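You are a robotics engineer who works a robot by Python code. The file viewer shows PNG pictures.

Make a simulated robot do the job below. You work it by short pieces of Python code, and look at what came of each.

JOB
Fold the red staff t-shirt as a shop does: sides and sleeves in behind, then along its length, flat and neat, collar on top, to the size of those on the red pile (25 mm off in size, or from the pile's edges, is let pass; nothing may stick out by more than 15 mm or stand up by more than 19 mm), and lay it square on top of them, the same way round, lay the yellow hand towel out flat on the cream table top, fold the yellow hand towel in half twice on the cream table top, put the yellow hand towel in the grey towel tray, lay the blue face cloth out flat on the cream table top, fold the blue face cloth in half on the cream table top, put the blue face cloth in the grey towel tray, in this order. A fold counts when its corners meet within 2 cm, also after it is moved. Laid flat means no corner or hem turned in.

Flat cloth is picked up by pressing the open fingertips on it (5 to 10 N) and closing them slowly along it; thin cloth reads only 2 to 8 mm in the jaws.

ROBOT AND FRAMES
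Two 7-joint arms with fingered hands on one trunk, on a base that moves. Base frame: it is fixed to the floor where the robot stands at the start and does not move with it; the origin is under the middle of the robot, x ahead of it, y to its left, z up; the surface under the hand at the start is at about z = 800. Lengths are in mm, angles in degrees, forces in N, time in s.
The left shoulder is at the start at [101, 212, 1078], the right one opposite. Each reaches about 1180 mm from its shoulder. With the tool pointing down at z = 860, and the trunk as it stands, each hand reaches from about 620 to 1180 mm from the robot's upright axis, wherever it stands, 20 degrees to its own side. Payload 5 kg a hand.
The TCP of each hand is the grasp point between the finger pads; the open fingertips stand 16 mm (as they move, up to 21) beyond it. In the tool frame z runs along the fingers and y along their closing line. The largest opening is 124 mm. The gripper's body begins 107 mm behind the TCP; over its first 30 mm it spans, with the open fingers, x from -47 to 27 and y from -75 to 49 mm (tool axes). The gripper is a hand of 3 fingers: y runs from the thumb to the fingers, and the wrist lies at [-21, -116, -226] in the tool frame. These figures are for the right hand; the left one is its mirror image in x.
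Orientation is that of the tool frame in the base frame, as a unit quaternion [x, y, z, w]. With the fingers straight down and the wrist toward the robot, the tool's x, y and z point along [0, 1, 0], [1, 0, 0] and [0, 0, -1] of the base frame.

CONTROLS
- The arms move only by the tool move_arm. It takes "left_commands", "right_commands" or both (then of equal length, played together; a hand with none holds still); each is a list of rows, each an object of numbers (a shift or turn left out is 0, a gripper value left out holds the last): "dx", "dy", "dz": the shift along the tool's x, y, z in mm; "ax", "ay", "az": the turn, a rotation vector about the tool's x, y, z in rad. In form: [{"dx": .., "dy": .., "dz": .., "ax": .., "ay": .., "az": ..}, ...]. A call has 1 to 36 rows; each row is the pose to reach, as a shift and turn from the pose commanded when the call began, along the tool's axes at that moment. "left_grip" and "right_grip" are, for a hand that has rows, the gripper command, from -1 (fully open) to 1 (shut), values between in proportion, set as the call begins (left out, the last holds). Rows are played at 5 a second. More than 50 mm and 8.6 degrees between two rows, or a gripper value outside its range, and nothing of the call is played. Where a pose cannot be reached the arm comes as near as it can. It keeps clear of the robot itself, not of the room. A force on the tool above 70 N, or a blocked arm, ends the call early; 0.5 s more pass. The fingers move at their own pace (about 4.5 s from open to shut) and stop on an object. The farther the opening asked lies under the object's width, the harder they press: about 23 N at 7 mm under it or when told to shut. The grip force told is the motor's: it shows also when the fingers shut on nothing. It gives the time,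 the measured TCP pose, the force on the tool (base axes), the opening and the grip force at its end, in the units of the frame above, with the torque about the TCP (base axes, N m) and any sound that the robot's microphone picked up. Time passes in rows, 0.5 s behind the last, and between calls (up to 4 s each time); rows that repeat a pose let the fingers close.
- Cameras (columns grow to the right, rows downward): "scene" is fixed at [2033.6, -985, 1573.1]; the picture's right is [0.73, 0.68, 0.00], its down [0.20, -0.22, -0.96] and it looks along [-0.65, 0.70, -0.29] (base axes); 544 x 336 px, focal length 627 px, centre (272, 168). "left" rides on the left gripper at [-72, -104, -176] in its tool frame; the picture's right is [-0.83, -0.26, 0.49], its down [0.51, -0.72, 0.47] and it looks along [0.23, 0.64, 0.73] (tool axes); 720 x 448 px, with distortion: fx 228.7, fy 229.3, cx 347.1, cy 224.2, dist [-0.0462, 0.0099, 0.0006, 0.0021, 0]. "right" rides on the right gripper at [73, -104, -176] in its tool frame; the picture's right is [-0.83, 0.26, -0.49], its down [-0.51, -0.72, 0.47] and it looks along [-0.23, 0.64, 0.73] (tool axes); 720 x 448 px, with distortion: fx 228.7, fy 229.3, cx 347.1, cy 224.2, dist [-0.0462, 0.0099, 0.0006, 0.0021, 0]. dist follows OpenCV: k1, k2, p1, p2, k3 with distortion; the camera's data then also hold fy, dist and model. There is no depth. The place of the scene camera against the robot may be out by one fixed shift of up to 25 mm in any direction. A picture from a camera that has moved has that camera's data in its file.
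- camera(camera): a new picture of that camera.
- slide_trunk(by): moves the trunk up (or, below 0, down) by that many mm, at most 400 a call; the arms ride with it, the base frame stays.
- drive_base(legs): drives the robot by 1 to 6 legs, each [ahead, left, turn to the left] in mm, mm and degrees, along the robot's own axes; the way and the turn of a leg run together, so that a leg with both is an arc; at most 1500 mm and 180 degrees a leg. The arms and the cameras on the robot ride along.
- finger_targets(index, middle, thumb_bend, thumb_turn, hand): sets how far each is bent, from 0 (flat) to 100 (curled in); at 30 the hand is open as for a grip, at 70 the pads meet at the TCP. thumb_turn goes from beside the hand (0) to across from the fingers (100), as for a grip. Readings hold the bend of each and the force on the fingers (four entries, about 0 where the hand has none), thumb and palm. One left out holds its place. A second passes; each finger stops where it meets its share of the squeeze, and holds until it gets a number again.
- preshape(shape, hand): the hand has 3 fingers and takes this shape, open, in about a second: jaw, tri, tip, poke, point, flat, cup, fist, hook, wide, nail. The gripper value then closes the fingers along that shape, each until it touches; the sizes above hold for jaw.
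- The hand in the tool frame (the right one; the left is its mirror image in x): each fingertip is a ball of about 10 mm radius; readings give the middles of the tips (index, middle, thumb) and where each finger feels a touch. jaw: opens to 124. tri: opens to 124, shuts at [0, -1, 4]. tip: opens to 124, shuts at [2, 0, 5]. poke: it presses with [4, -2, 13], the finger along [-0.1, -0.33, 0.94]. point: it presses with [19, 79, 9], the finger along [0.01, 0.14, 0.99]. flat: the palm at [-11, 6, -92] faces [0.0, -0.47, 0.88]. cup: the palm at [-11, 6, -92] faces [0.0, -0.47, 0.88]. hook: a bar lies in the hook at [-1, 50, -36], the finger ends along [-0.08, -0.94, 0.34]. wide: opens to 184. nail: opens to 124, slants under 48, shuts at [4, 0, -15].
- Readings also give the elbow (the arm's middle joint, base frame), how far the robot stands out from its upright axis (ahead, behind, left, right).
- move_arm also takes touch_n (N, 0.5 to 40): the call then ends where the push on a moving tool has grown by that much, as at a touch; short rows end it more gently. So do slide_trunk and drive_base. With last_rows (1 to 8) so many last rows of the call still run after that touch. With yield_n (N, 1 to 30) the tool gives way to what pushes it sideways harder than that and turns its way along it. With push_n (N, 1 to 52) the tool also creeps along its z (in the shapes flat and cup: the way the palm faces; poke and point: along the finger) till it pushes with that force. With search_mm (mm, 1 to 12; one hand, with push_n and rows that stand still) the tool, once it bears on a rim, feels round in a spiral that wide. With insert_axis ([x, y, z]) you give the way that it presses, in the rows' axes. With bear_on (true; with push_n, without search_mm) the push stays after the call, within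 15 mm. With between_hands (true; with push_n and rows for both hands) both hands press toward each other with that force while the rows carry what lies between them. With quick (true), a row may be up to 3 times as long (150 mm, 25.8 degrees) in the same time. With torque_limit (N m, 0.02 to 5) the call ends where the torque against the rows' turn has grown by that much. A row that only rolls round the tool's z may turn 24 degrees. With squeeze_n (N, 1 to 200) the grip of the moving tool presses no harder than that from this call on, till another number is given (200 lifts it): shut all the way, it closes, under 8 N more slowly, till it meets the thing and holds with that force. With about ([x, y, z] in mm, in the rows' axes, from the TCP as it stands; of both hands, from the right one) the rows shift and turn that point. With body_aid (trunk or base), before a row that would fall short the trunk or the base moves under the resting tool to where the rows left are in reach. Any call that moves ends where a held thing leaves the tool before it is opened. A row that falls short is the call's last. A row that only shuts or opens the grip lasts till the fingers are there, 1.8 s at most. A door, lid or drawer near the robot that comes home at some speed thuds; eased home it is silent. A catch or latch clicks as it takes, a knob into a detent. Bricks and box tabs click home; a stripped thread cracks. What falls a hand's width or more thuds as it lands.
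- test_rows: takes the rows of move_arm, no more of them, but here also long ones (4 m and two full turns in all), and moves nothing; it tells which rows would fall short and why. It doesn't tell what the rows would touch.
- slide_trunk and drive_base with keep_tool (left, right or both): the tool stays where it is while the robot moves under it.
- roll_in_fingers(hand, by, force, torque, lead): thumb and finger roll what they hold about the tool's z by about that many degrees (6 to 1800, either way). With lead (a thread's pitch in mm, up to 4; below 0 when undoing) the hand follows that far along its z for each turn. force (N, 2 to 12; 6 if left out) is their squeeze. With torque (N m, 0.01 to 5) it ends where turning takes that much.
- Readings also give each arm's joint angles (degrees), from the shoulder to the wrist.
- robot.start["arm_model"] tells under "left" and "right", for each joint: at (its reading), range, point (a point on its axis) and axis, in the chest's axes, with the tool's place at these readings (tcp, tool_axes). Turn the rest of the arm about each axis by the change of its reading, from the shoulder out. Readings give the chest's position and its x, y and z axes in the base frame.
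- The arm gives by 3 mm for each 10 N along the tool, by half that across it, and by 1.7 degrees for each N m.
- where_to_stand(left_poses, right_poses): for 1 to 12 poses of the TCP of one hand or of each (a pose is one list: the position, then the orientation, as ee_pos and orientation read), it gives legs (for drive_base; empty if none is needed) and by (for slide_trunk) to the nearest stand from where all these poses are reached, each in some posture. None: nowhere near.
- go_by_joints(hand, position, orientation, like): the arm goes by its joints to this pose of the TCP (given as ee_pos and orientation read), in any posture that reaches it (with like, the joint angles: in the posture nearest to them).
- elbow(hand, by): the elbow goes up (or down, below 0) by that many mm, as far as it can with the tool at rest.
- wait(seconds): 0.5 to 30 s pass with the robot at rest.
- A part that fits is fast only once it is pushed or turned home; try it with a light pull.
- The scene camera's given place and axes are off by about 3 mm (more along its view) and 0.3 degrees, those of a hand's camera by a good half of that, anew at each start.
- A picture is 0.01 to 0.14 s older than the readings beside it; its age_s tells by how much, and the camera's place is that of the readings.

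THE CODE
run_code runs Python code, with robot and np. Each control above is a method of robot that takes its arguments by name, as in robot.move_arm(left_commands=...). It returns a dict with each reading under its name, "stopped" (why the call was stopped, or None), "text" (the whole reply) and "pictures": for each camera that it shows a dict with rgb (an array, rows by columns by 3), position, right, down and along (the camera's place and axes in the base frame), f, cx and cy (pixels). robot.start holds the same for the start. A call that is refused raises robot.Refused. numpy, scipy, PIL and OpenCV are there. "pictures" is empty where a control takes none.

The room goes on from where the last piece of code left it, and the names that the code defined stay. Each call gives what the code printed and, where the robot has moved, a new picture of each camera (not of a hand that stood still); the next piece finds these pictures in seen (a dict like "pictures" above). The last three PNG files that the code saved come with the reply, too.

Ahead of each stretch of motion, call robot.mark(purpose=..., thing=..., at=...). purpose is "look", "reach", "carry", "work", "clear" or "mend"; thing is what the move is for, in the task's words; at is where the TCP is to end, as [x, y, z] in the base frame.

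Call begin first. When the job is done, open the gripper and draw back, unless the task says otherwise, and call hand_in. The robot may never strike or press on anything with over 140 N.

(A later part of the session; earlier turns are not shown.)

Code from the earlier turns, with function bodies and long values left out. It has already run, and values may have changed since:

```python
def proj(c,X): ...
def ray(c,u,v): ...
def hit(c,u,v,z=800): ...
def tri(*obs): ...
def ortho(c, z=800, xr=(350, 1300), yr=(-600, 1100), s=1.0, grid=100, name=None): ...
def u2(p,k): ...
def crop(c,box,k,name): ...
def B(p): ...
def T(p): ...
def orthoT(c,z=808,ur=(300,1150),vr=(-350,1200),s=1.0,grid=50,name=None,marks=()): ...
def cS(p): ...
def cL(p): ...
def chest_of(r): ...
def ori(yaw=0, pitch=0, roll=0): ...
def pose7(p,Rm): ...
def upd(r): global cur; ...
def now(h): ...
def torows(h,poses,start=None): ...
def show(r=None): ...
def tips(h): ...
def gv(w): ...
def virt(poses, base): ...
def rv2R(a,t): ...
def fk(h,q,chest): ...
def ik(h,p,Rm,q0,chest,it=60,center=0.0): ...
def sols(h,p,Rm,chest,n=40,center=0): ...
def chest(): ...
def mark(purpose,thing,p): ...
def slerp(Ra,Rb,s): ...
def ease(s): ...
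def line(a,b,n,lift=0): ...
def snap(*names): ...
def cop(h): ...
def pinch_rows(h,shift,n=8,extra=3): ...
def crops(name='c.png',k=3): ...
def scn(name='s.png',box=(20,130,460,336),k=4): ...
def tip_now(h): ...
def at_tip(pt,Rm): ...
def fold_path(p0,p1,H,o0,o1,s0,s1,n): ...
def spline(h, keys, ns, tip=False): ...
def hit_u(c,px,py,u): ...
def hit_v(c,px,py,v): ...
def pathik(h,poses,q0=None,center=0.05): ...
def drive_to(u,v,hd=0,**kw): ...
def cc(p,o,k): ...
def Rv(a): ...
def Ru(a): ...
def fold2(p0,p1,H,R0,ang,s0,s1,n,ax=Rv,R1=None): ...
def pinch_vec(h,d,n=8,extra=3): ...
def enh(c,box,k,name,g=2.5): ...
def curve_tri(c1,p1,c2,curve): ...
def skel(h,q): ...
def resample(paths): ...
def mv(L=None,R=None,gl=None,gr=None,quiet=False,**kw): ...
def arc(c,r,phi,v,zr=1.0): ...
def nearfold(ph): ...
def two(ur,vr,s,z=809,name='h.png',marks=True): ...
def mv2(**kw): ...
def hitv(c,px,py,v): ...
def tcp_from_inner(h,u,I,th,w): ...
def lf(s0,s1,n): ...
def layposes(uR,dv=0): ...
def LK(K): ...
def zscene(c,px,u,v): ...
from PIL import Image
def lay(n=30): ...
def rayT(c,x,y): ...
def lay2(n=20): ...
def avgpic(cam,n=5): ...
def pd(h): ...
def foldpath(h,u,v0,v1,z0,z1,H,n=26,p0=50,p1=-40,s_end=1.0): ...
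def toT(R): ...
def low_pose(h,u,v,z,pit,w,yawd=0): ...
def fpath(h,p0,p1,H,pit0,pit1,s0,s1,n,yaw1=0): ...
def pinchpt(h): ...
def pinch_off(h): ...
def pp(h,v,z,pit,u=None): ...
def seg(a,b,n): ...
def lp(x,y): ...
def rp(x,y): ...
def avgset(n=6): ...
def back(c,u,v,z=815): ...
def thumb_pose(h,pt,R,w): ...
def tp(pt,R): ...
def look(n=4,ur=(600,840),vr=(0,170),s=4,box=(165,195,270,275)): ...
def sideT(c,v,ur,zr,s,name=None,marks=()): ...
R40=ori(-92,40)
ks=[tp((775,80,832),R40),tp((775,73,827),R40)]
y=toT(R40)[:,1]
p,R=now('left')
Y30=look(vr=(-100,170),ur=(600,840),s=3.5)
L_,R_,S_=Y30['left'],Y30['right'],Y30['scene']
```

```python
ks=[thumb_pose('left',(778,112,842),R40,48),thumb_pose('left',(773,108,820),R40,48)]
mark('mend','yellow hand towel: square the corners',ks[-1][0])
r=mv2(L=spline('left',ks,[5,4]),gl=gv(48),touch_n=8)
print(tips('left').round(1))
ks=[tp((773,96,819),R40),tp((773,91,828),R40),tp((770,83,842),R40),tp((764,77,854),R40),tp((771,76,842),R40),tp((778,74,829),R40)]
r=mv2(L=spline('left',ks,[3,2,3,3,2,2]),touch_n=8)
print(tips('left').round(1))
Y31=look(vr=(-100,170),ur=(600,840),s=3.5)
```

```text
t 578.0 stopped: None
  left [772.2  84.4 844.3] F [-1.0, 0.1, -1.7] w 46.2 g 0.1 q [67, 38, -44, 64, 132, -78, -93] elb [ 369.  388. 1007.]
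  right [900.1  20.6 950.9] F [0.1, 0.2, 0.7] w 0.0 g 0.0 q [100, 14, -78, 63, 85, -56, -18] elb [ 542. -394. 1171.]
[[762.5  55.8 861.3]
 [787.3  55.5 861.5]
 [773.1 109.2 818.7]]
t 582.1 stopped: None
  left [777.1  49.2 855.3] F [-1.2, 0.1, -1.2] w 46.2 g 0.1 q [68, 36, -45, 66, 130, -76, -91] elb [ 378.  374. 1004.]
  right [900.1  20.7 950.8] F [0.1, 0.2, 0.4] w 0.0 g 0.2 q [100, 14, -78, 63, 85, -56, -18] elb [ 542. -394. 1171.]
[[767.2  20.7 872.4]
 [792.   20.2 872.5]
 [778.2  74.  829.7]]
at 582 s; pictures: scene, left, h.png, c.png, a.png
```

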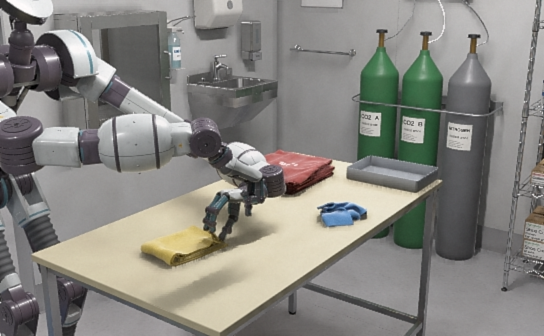

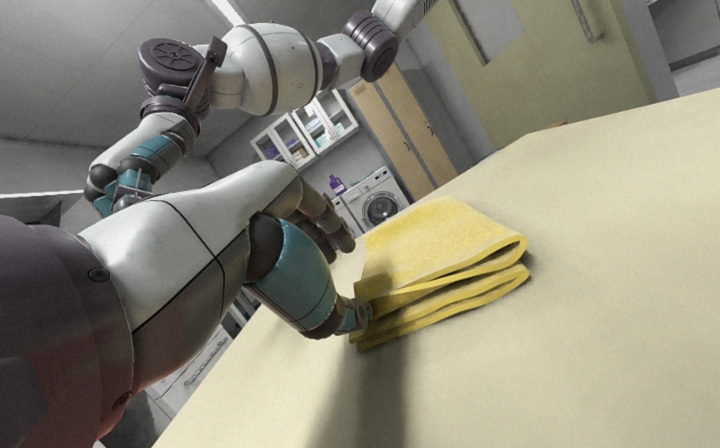

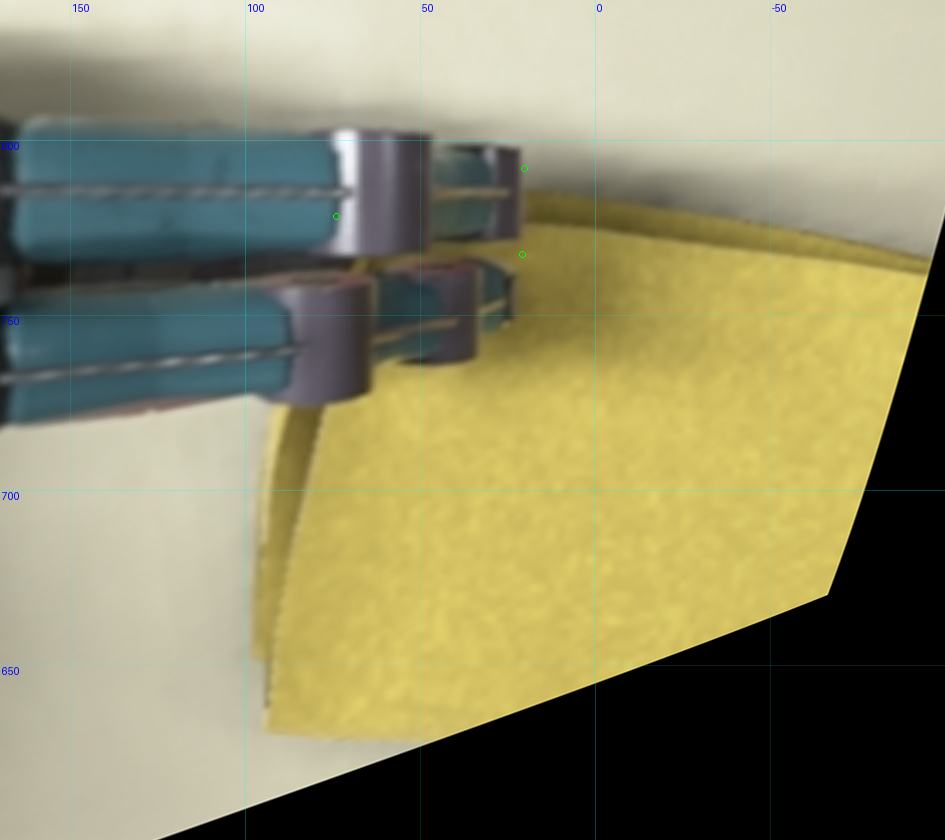

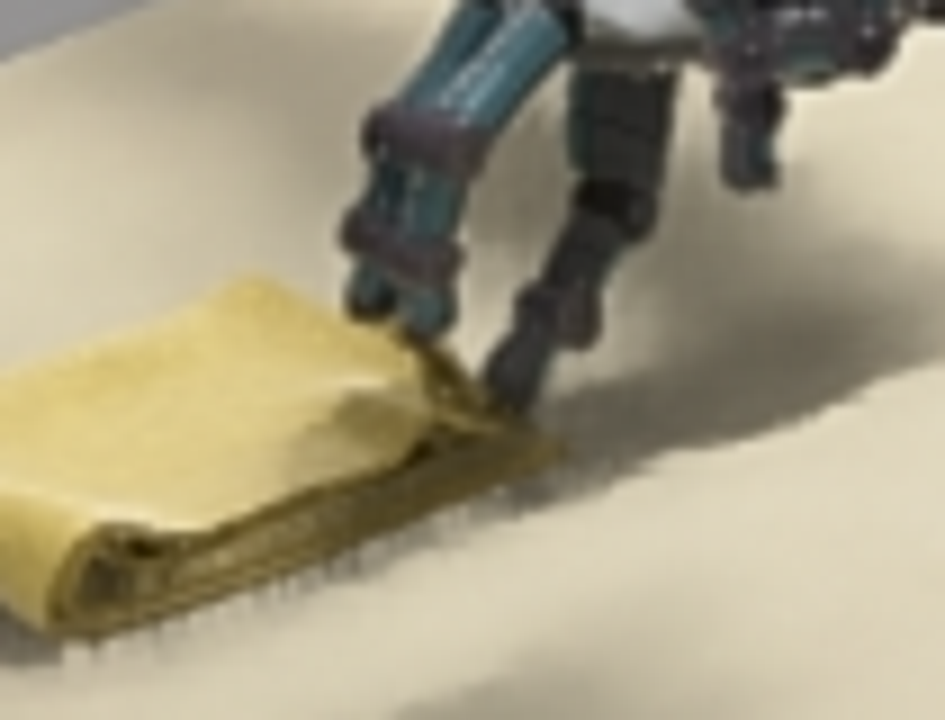

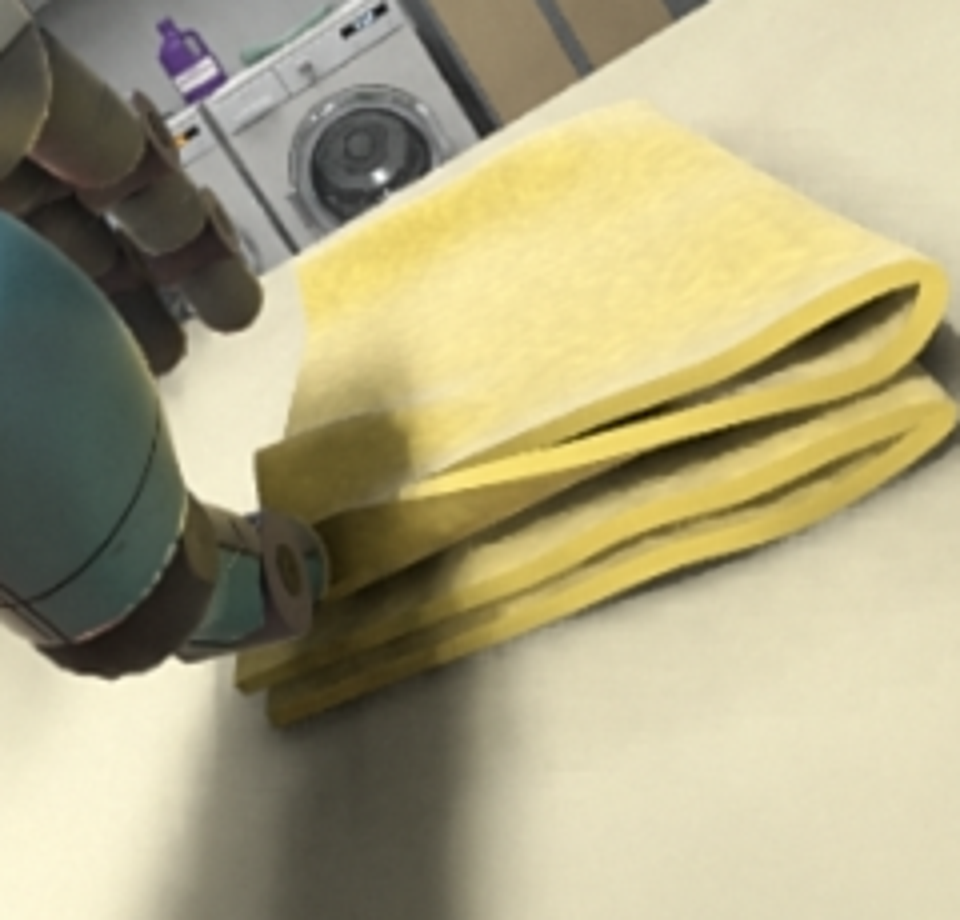

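```python
R3=ori(-92,3)
ks=[tp((775,73,829),ori(-92,22)),tp((771,72,829),R3)]
r=mv2(L=spline('left',ks,[4,4]),touch_n=8)
print(tips('left').round(1))
Y32=look(vr=(-100,170),ur=(600,840),s=3.5)
```

```text
t 584.2 stopped: None
  left [769.6  36.5 833.8] F [-0.1, -0.2, 0.4] w 46.2 g 0.1 q [80, 40, -63, 81, 99, -69, -63] elb [ 416.  391. 1073.]
  right [899.9  20.8 950.8] F [-0.1, 0.0, 0.7] w 0.0 g 0.1 q [100, 14, -78, 63, 85, -56, -18] elb [ 542. -394. 1170.]
[[759.8   3.5 829.8]
 [784.6   3.  830.3]
 [770.9  71.8 828.5]]
at 584 s; pictures: scene, left, h.png, c.png, a.png
```

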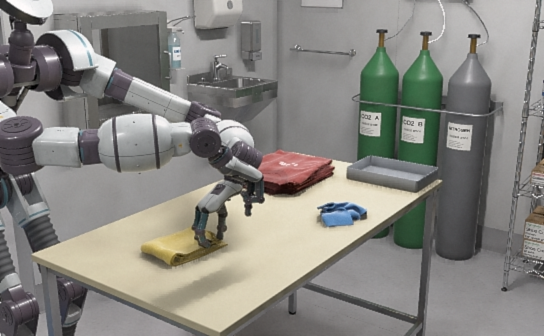

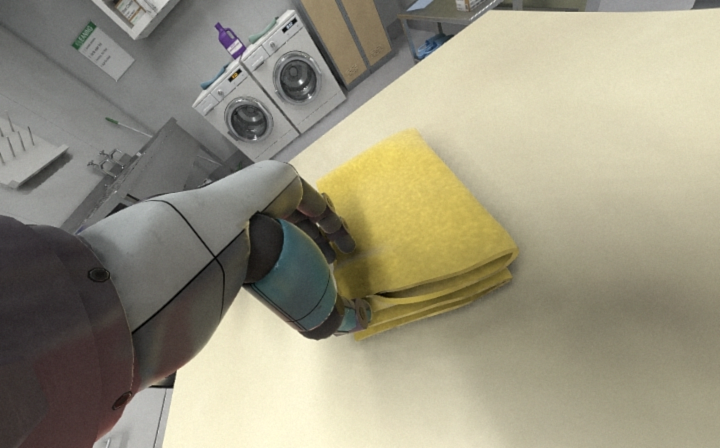

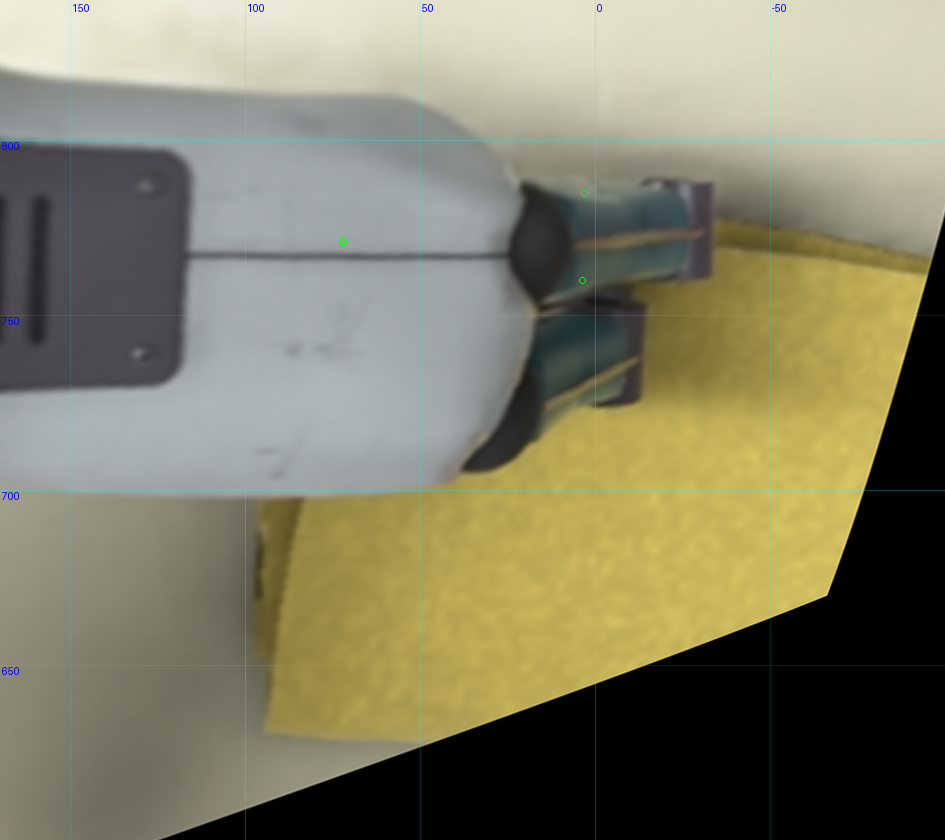

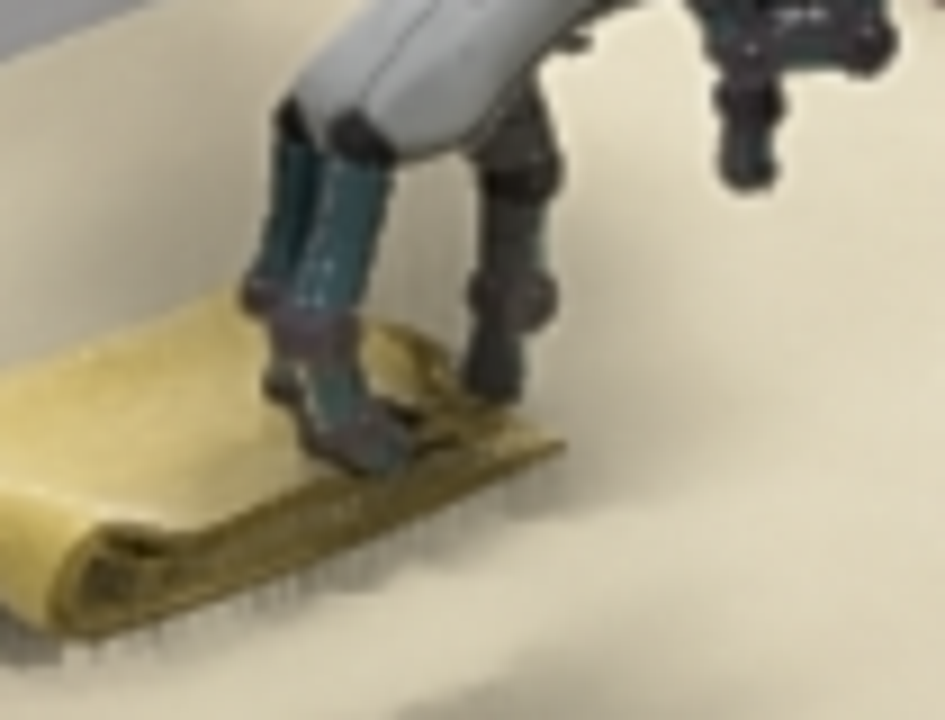

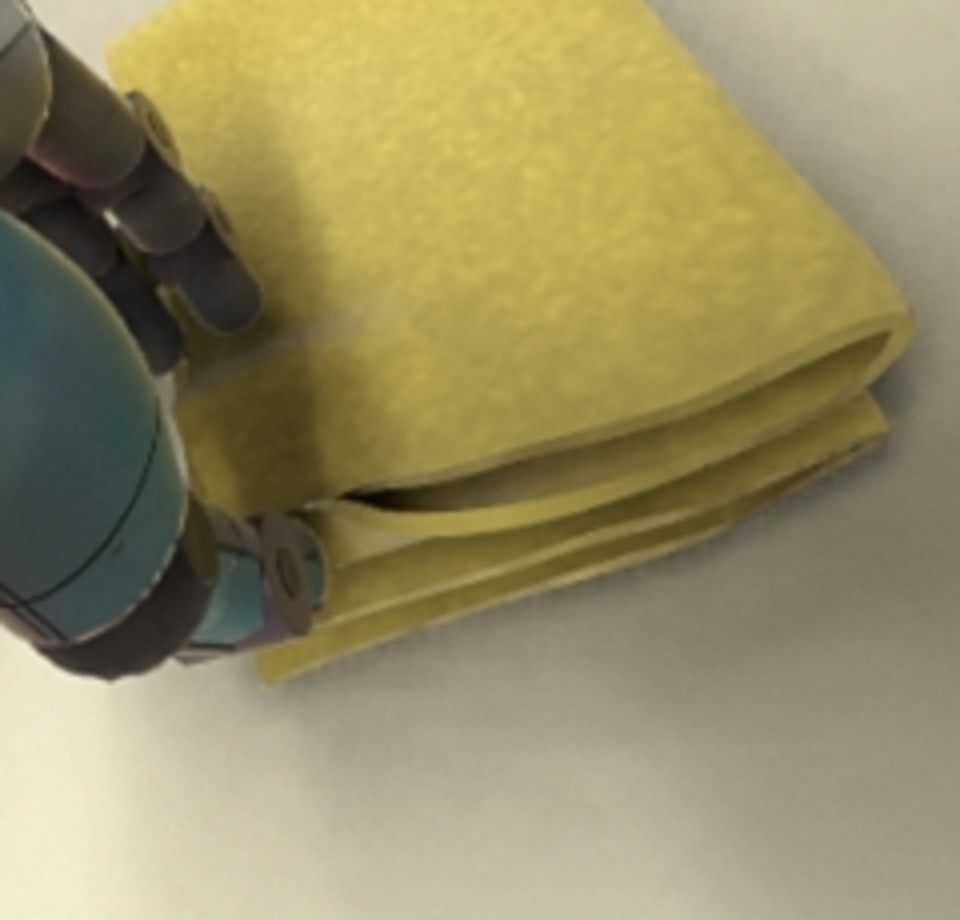

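```python
r=mv2(L=pinch_vec('left',(0,-14,0),5,5),gl=1,squeeze_n=12)
print(tips('left').round(1),pd('left'))
Y33=look(vr=(-100,170),ur=(600,840),s=3.5)
```

```text
t 586.7 stopped: None
  left [769.5  22.8 834.1] F [-0.6, -0.5, 0.6] w 3.0 g 12.3 q [81, 39, -64, 81, 99, -68, -62] elb [ 421.  385. 1075.]
  right [900.   20.6 950.8] F [-0.2, 0.3, 0.6] w 0.0 g 0.0 q [100, 14, -78, 63, 85, -56, -18] elb [ 542. -394. 1171.]
[[760.8  12.6 829.8]
 [786.1  15.2 829.8]
 [771.2  40.7 828.6]] [30.  29.5]
at 587 s; pictures: scene, left, h.png, c.png, a.png
```

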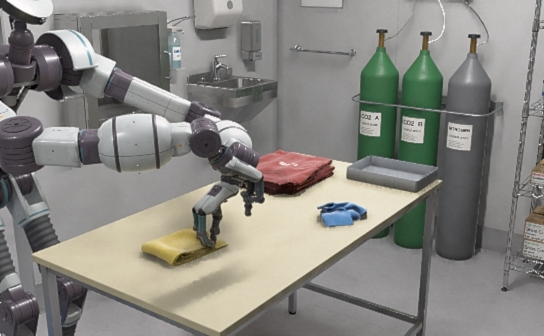

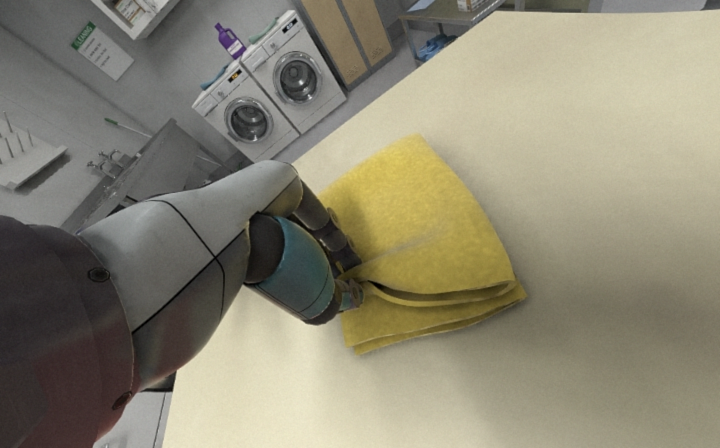

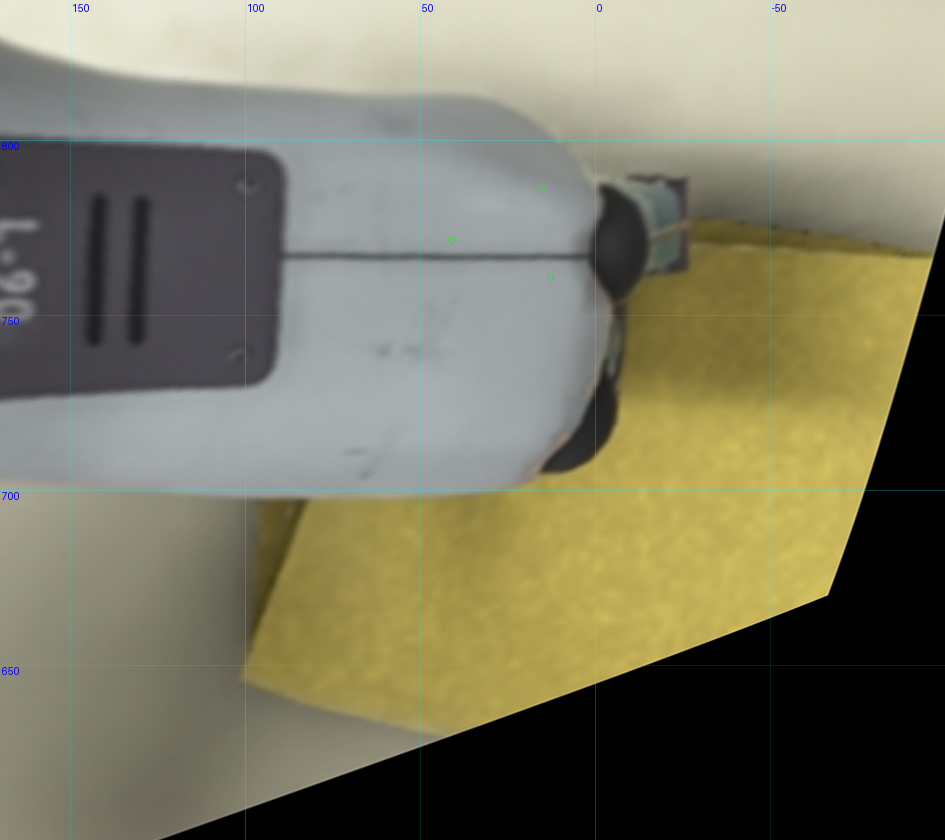

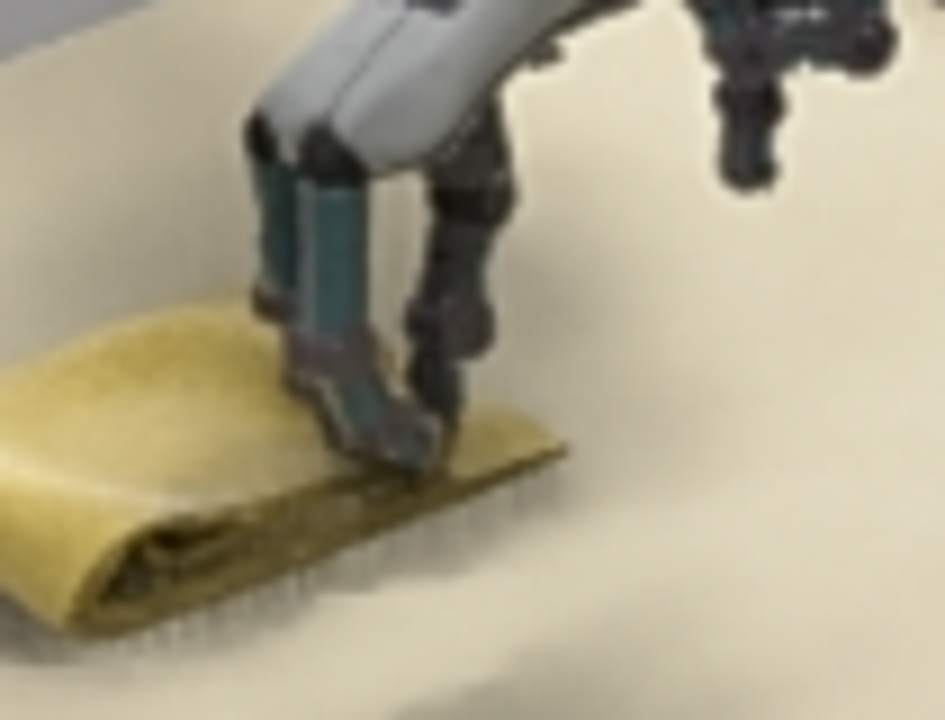

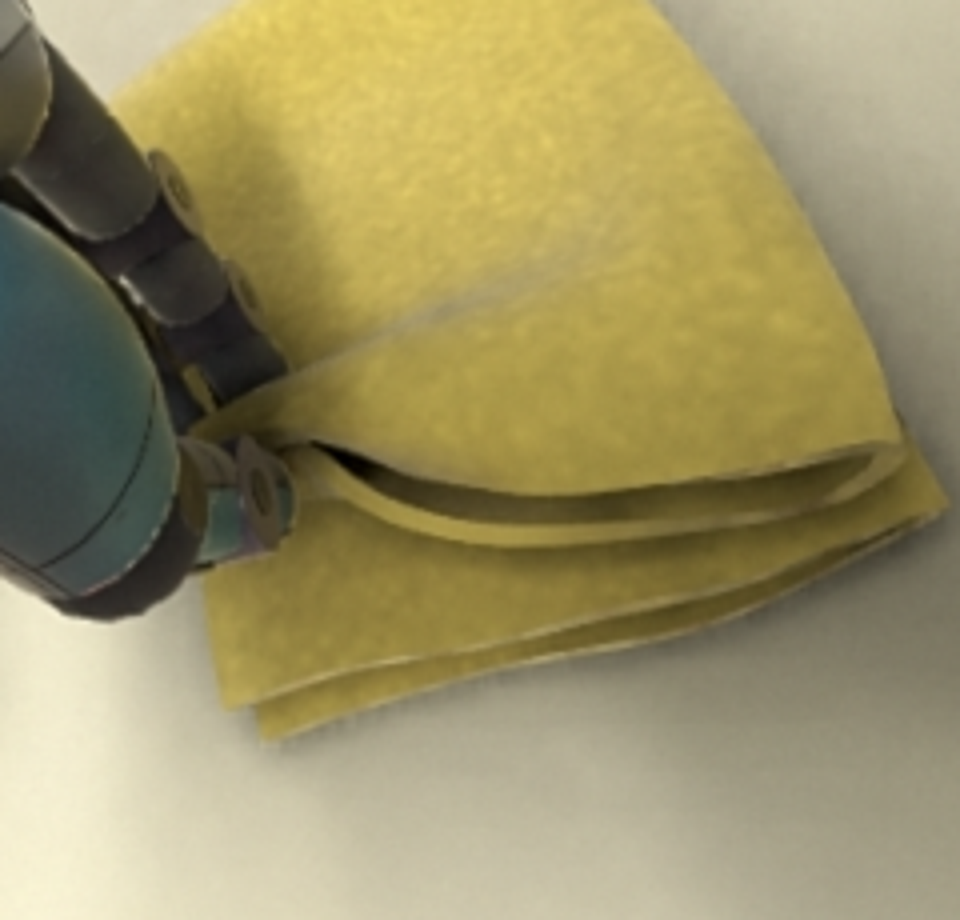

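```python
p,R=now('left'); PG=p.copy()
r=mv2(L=spline('left',[(p+(4,-2,20),R),(p+(13,-2,20),R),(p+(13,0,2),R)],[3,3,3]))
print(tips('left').round(1),pd('left'))
Y34=look(vr=(-100,170),ur=(600,840),s=3.5)
for Y in (Y30,Y33,Y34):
    pass
a=orthoT(Y33['left'],808,(630,830),(-20,120),4);b=orthoT(Y34['left'],808,(630,830),(-20,120),4)
I=Image.new('RGB',(a.width*2,a.height)); I.paste(a,(0,0)); I.paste(b,(a.width,0)); I.save('a.png')
```

```text
t 589.1 stopped: None
  left [782.4  22.4 836.3] F [0.1, 0.1, 0.2] w 2.7 g 11.6 q [81, 38, -64, 78, 99, -69, -63] elb [ 428.  376. 1074.]
  right [900.1  20.6 950.9] F [-0.2, 0.1, 0.6] w 0.0 g 0.1 q [100, 14, -78, 63, 85, -56, -18] elb [ 542. -394. 1171.]
[[772.8  13.7 831.6]
 [798.9  14.9 832. ]
 [784.   40.3 830.8]] [28.9 29.5]
at 589 s; pictures: scene, left, h.png, c.png, a.png
```

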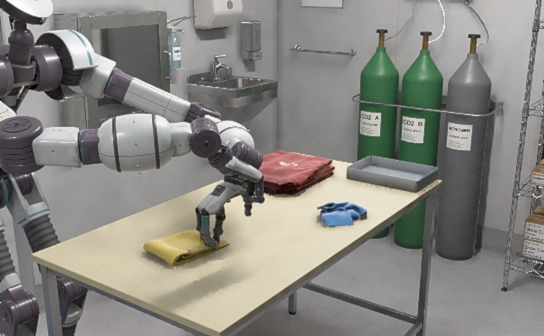

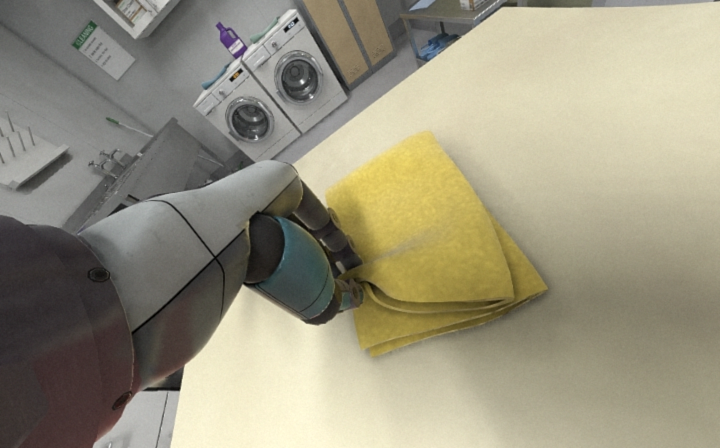

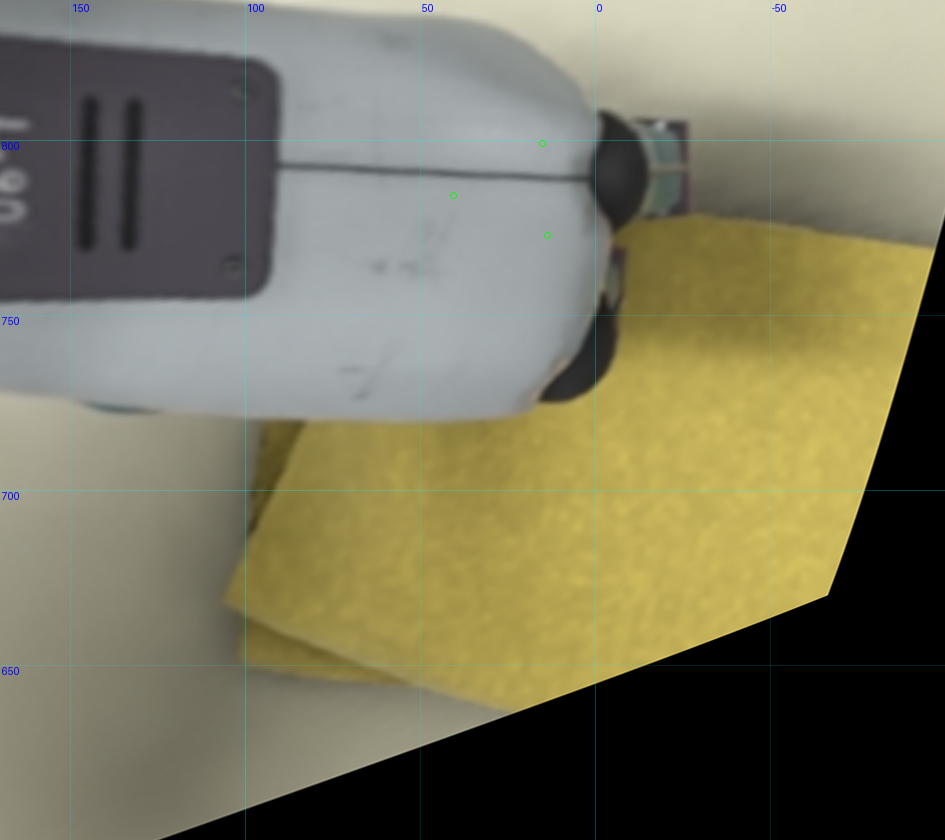

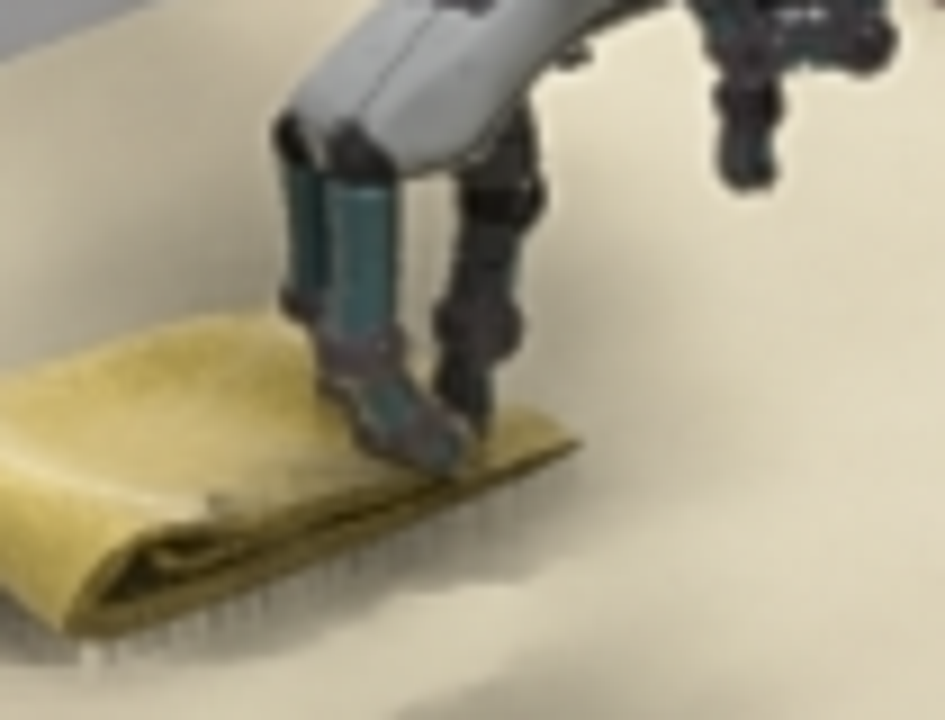

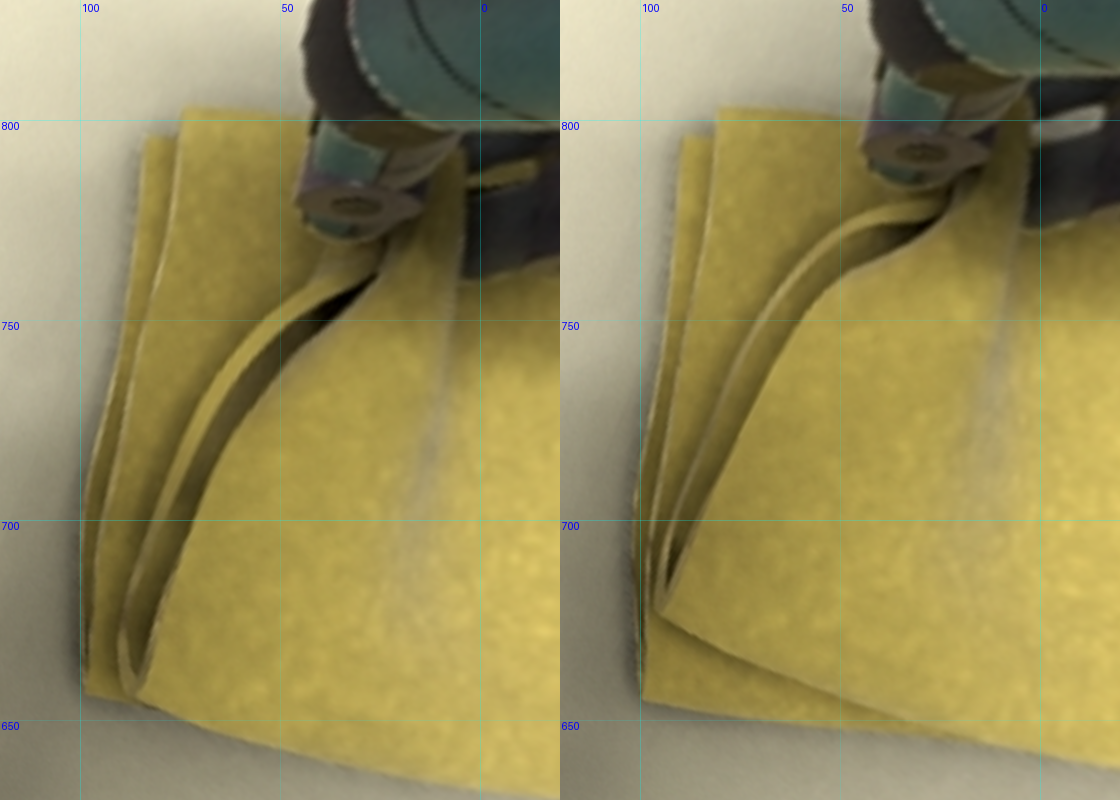

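```python
r=mv(L=pinch_vec('left',(0,32,0),9,3),gl=gv(68))
print(tips('left').round(1),pd('left'))
Y35=look(vr=(-100,170),ur=(600,840),s=3.5)
```

```text
t 592.0 stopped: None
  left [782.5  54.3 836.1] F [0.0, -0.6, -0.5] w 68.6 g 0.1 q [81, 40, -63, 78, 101, -70, -66] elb [ 419.  392. 1079.]
  right [900.1  20.6 950.8] F [-0.1, 0.1, 0.5] w 0.0 g 0.0 q [100, 14, -78, 63, 85, -56, -18] elb [ 542. -394. 1171.]
[[772.3   9.8 833.5]
 [797.    9.4 833.6]
 [784.5  99.  829.9]] [90.1 90.5]
at 592 s; pictures: scene, left, h.png, c.png, a.png
```

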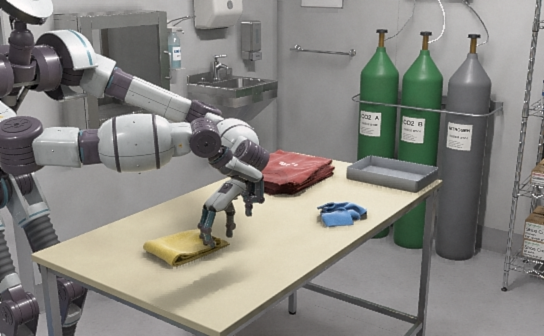

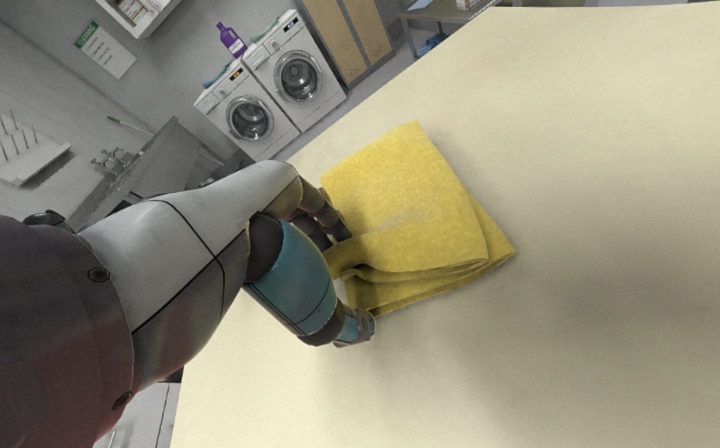

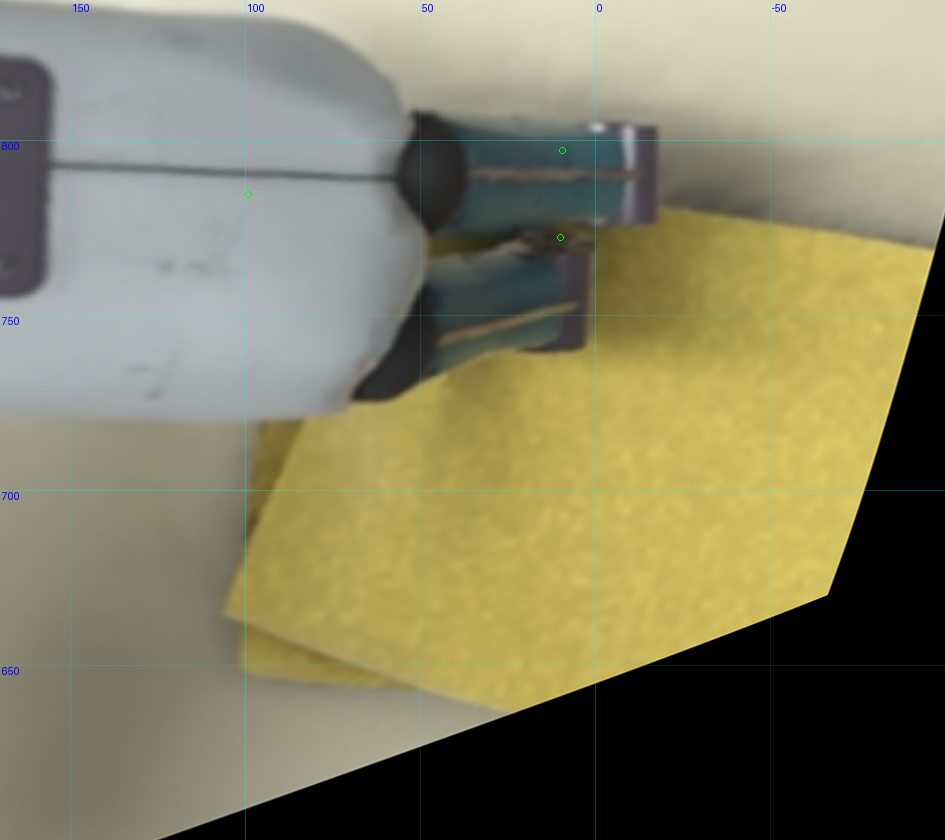

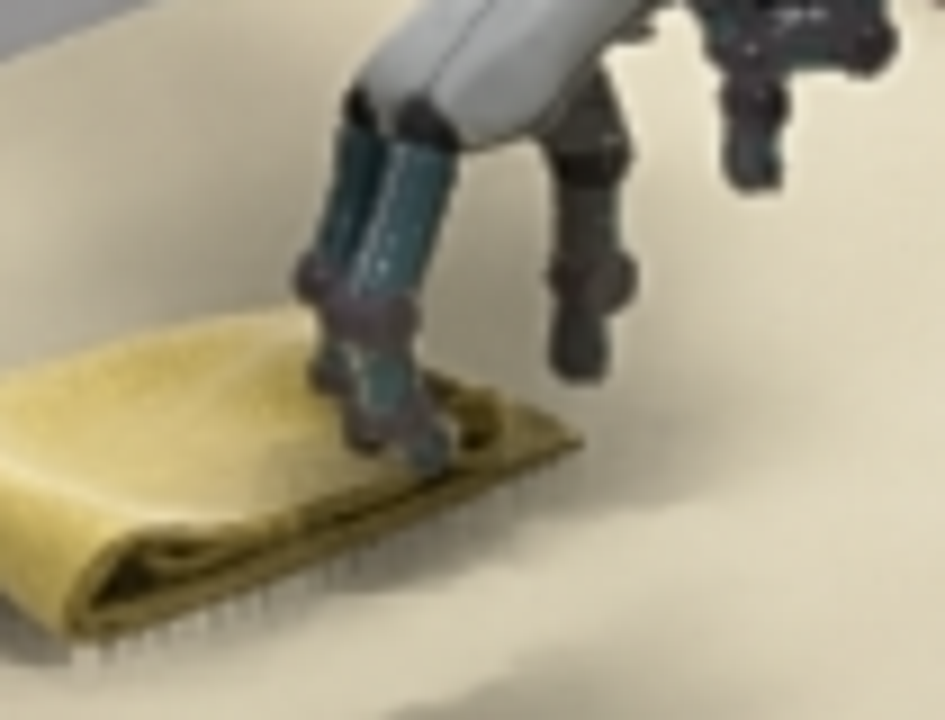

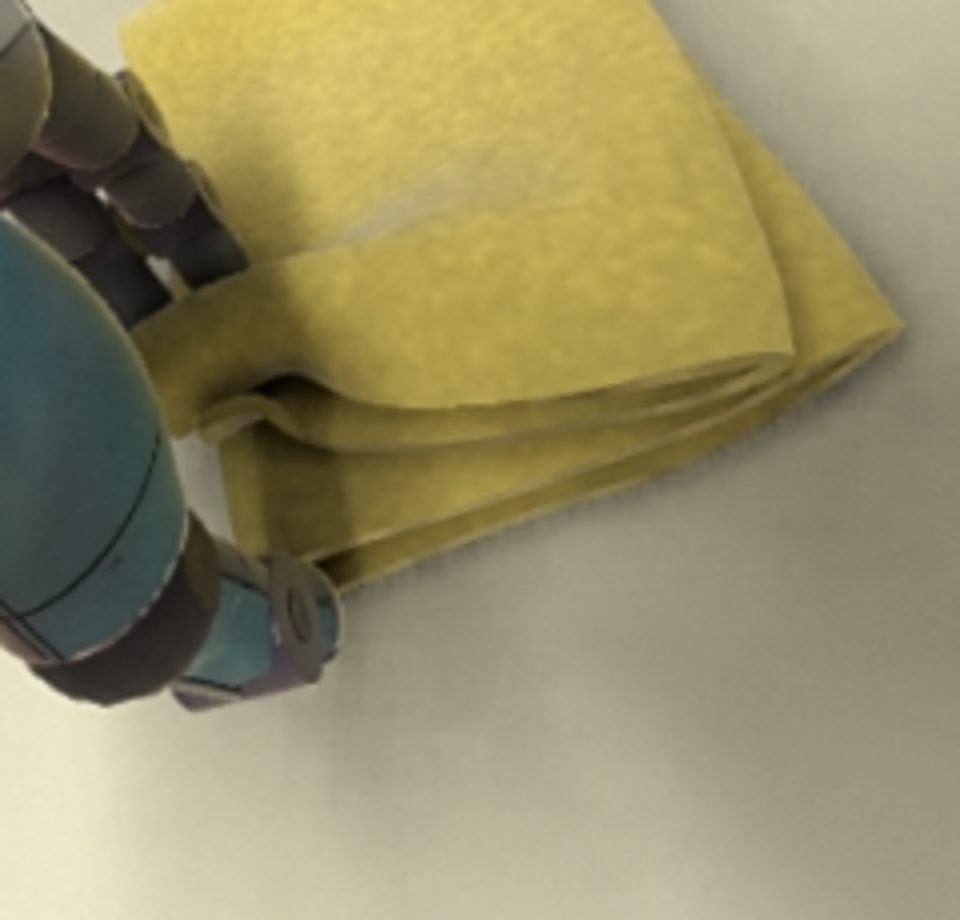

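```python
crop(Y35['left'],(315,230,395,325),11,'a.png'); crop(Y35['scene'],(195,225,240,255),22,'c.png')
L_=Y35['left']; print(T(L_['position']))
for n,l in [('2nd corner',(341.5,280.5)),('top corner',(334,279)),('2nd next',(353,270)),('2nd next2',(372,281)),('top next',(364,263)),('crest',(335,247))]:
    print(n,[T(hit(L_,*l,z)).round(0) for z in (812,825,840)])
```

```text
[ 713.88117409  169.56402707 1007.6       ]
2nd corner [array([800.,  44., 812.]), array([795.,  52., 825.]), array([788.,  62., 840.])]
top corner [array([808.,  38., 812.]), array([802.,  47., 825.]), array([795.,  57., 840.])]
2nd next [array([784.,  40., 812.]), array([780.,  49., 825.]), array([774.,  59., 840.])]
2nd next2 [array([770.,  62., 812.]), array([766.,  69., 825.]), array([762.,  77., 840.])]
top next [array([770.,  40., 812.]), array([767.,  48., 825.]), array([762.,  58., 840.])]
crest [array([796.,  -0., 812.]), array([791.,  11., 825.]), array([785.,  24., 840.])]
at 592 s; pictures: a.png, c.png
```

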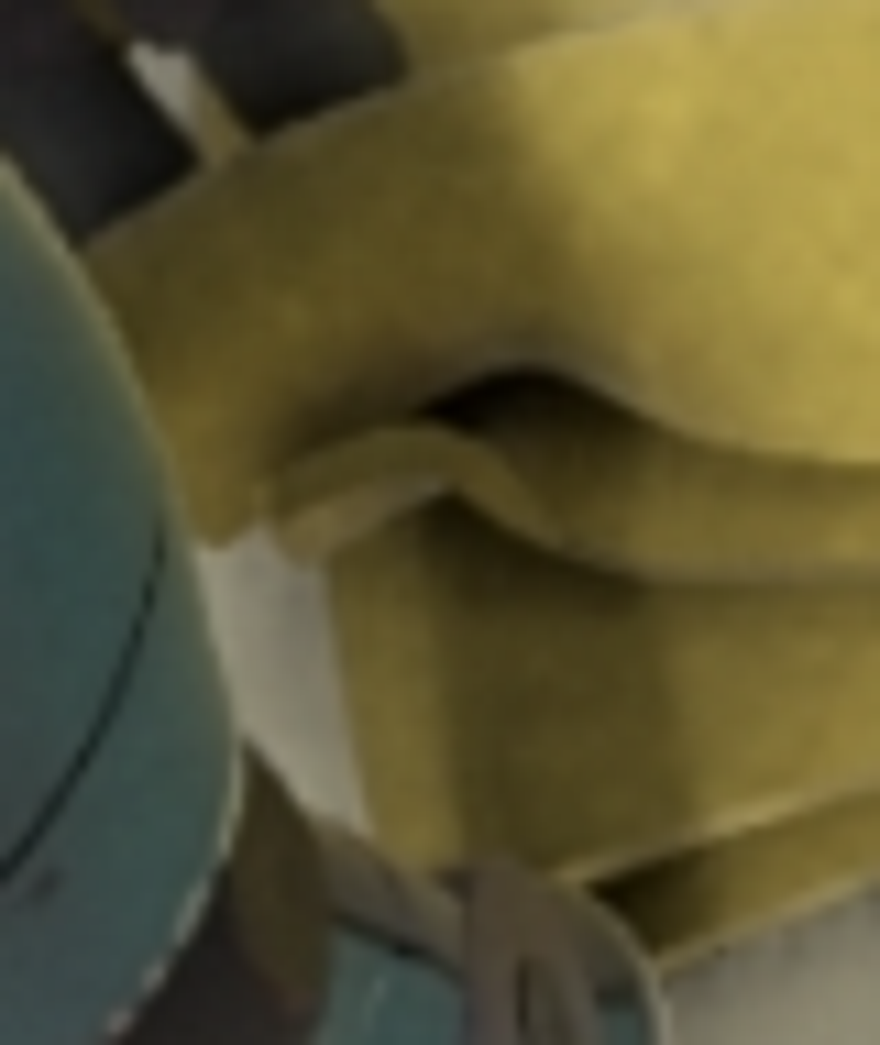

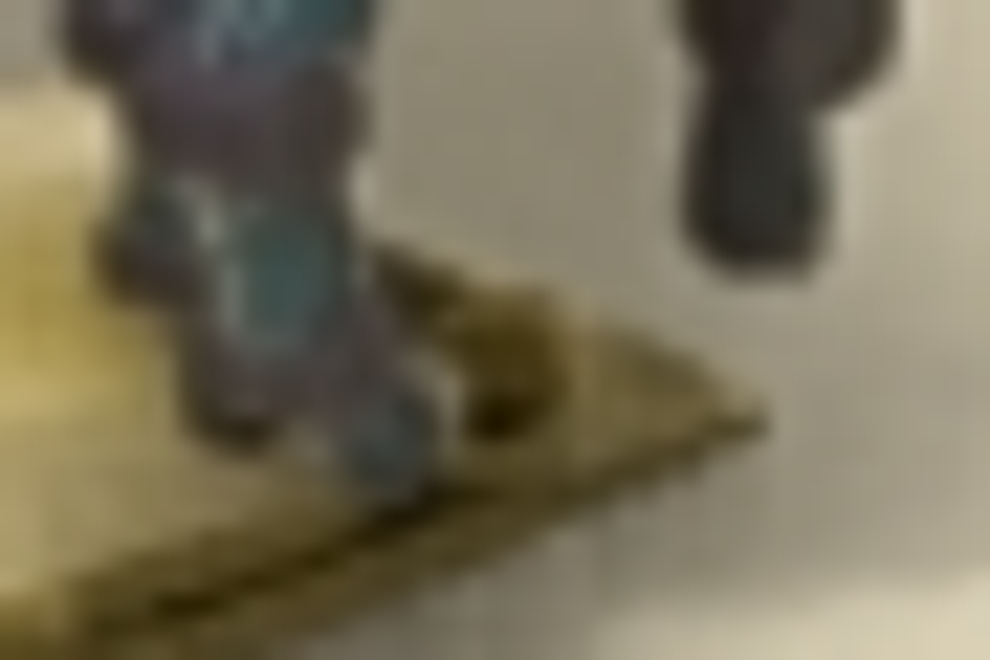

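```python
R35=ori(-92,35)
ks=[tp((783,92,828),ori(-92,22)),tp((779,72,824),R35),tp((779,58,823.5),R35),tp((782,58,834),R35),tp((785,66,848),R35)]
mark('mend','yellow hand towel: smooth the corner out',ks[-1][0])
r=mv2(L=spline('left',ks,[4,4,3,2,3]),touch_n=8)
print(tips('left').round(1))
Y36=look(vr=(-100,170),ur=(600,840),s=3.5)
```

```text
t 596.0 stopped: None
  left [783.5  31.3 877.2] F [-0.6, 0.1, -1.2] w 68.6 g 0.1 q [71, 38, -48, 70, 127, -72, -85] elb [ 389.  382. 1023.]
  right [900.1  20.6 950.8] F [-0.2, 0.0, 0.6] w 0.0 g 0.0 q [100, 14, -78, 63, 85, -56, -18] elb [ 542. -394. 1170.]
[[774.1  -6.  898.5]
 [798.1  -8.  898.9]
 [785.3  65.8 848.1]]
at 596 s; pictures: scene, left, h.png, c.png, a.png
```

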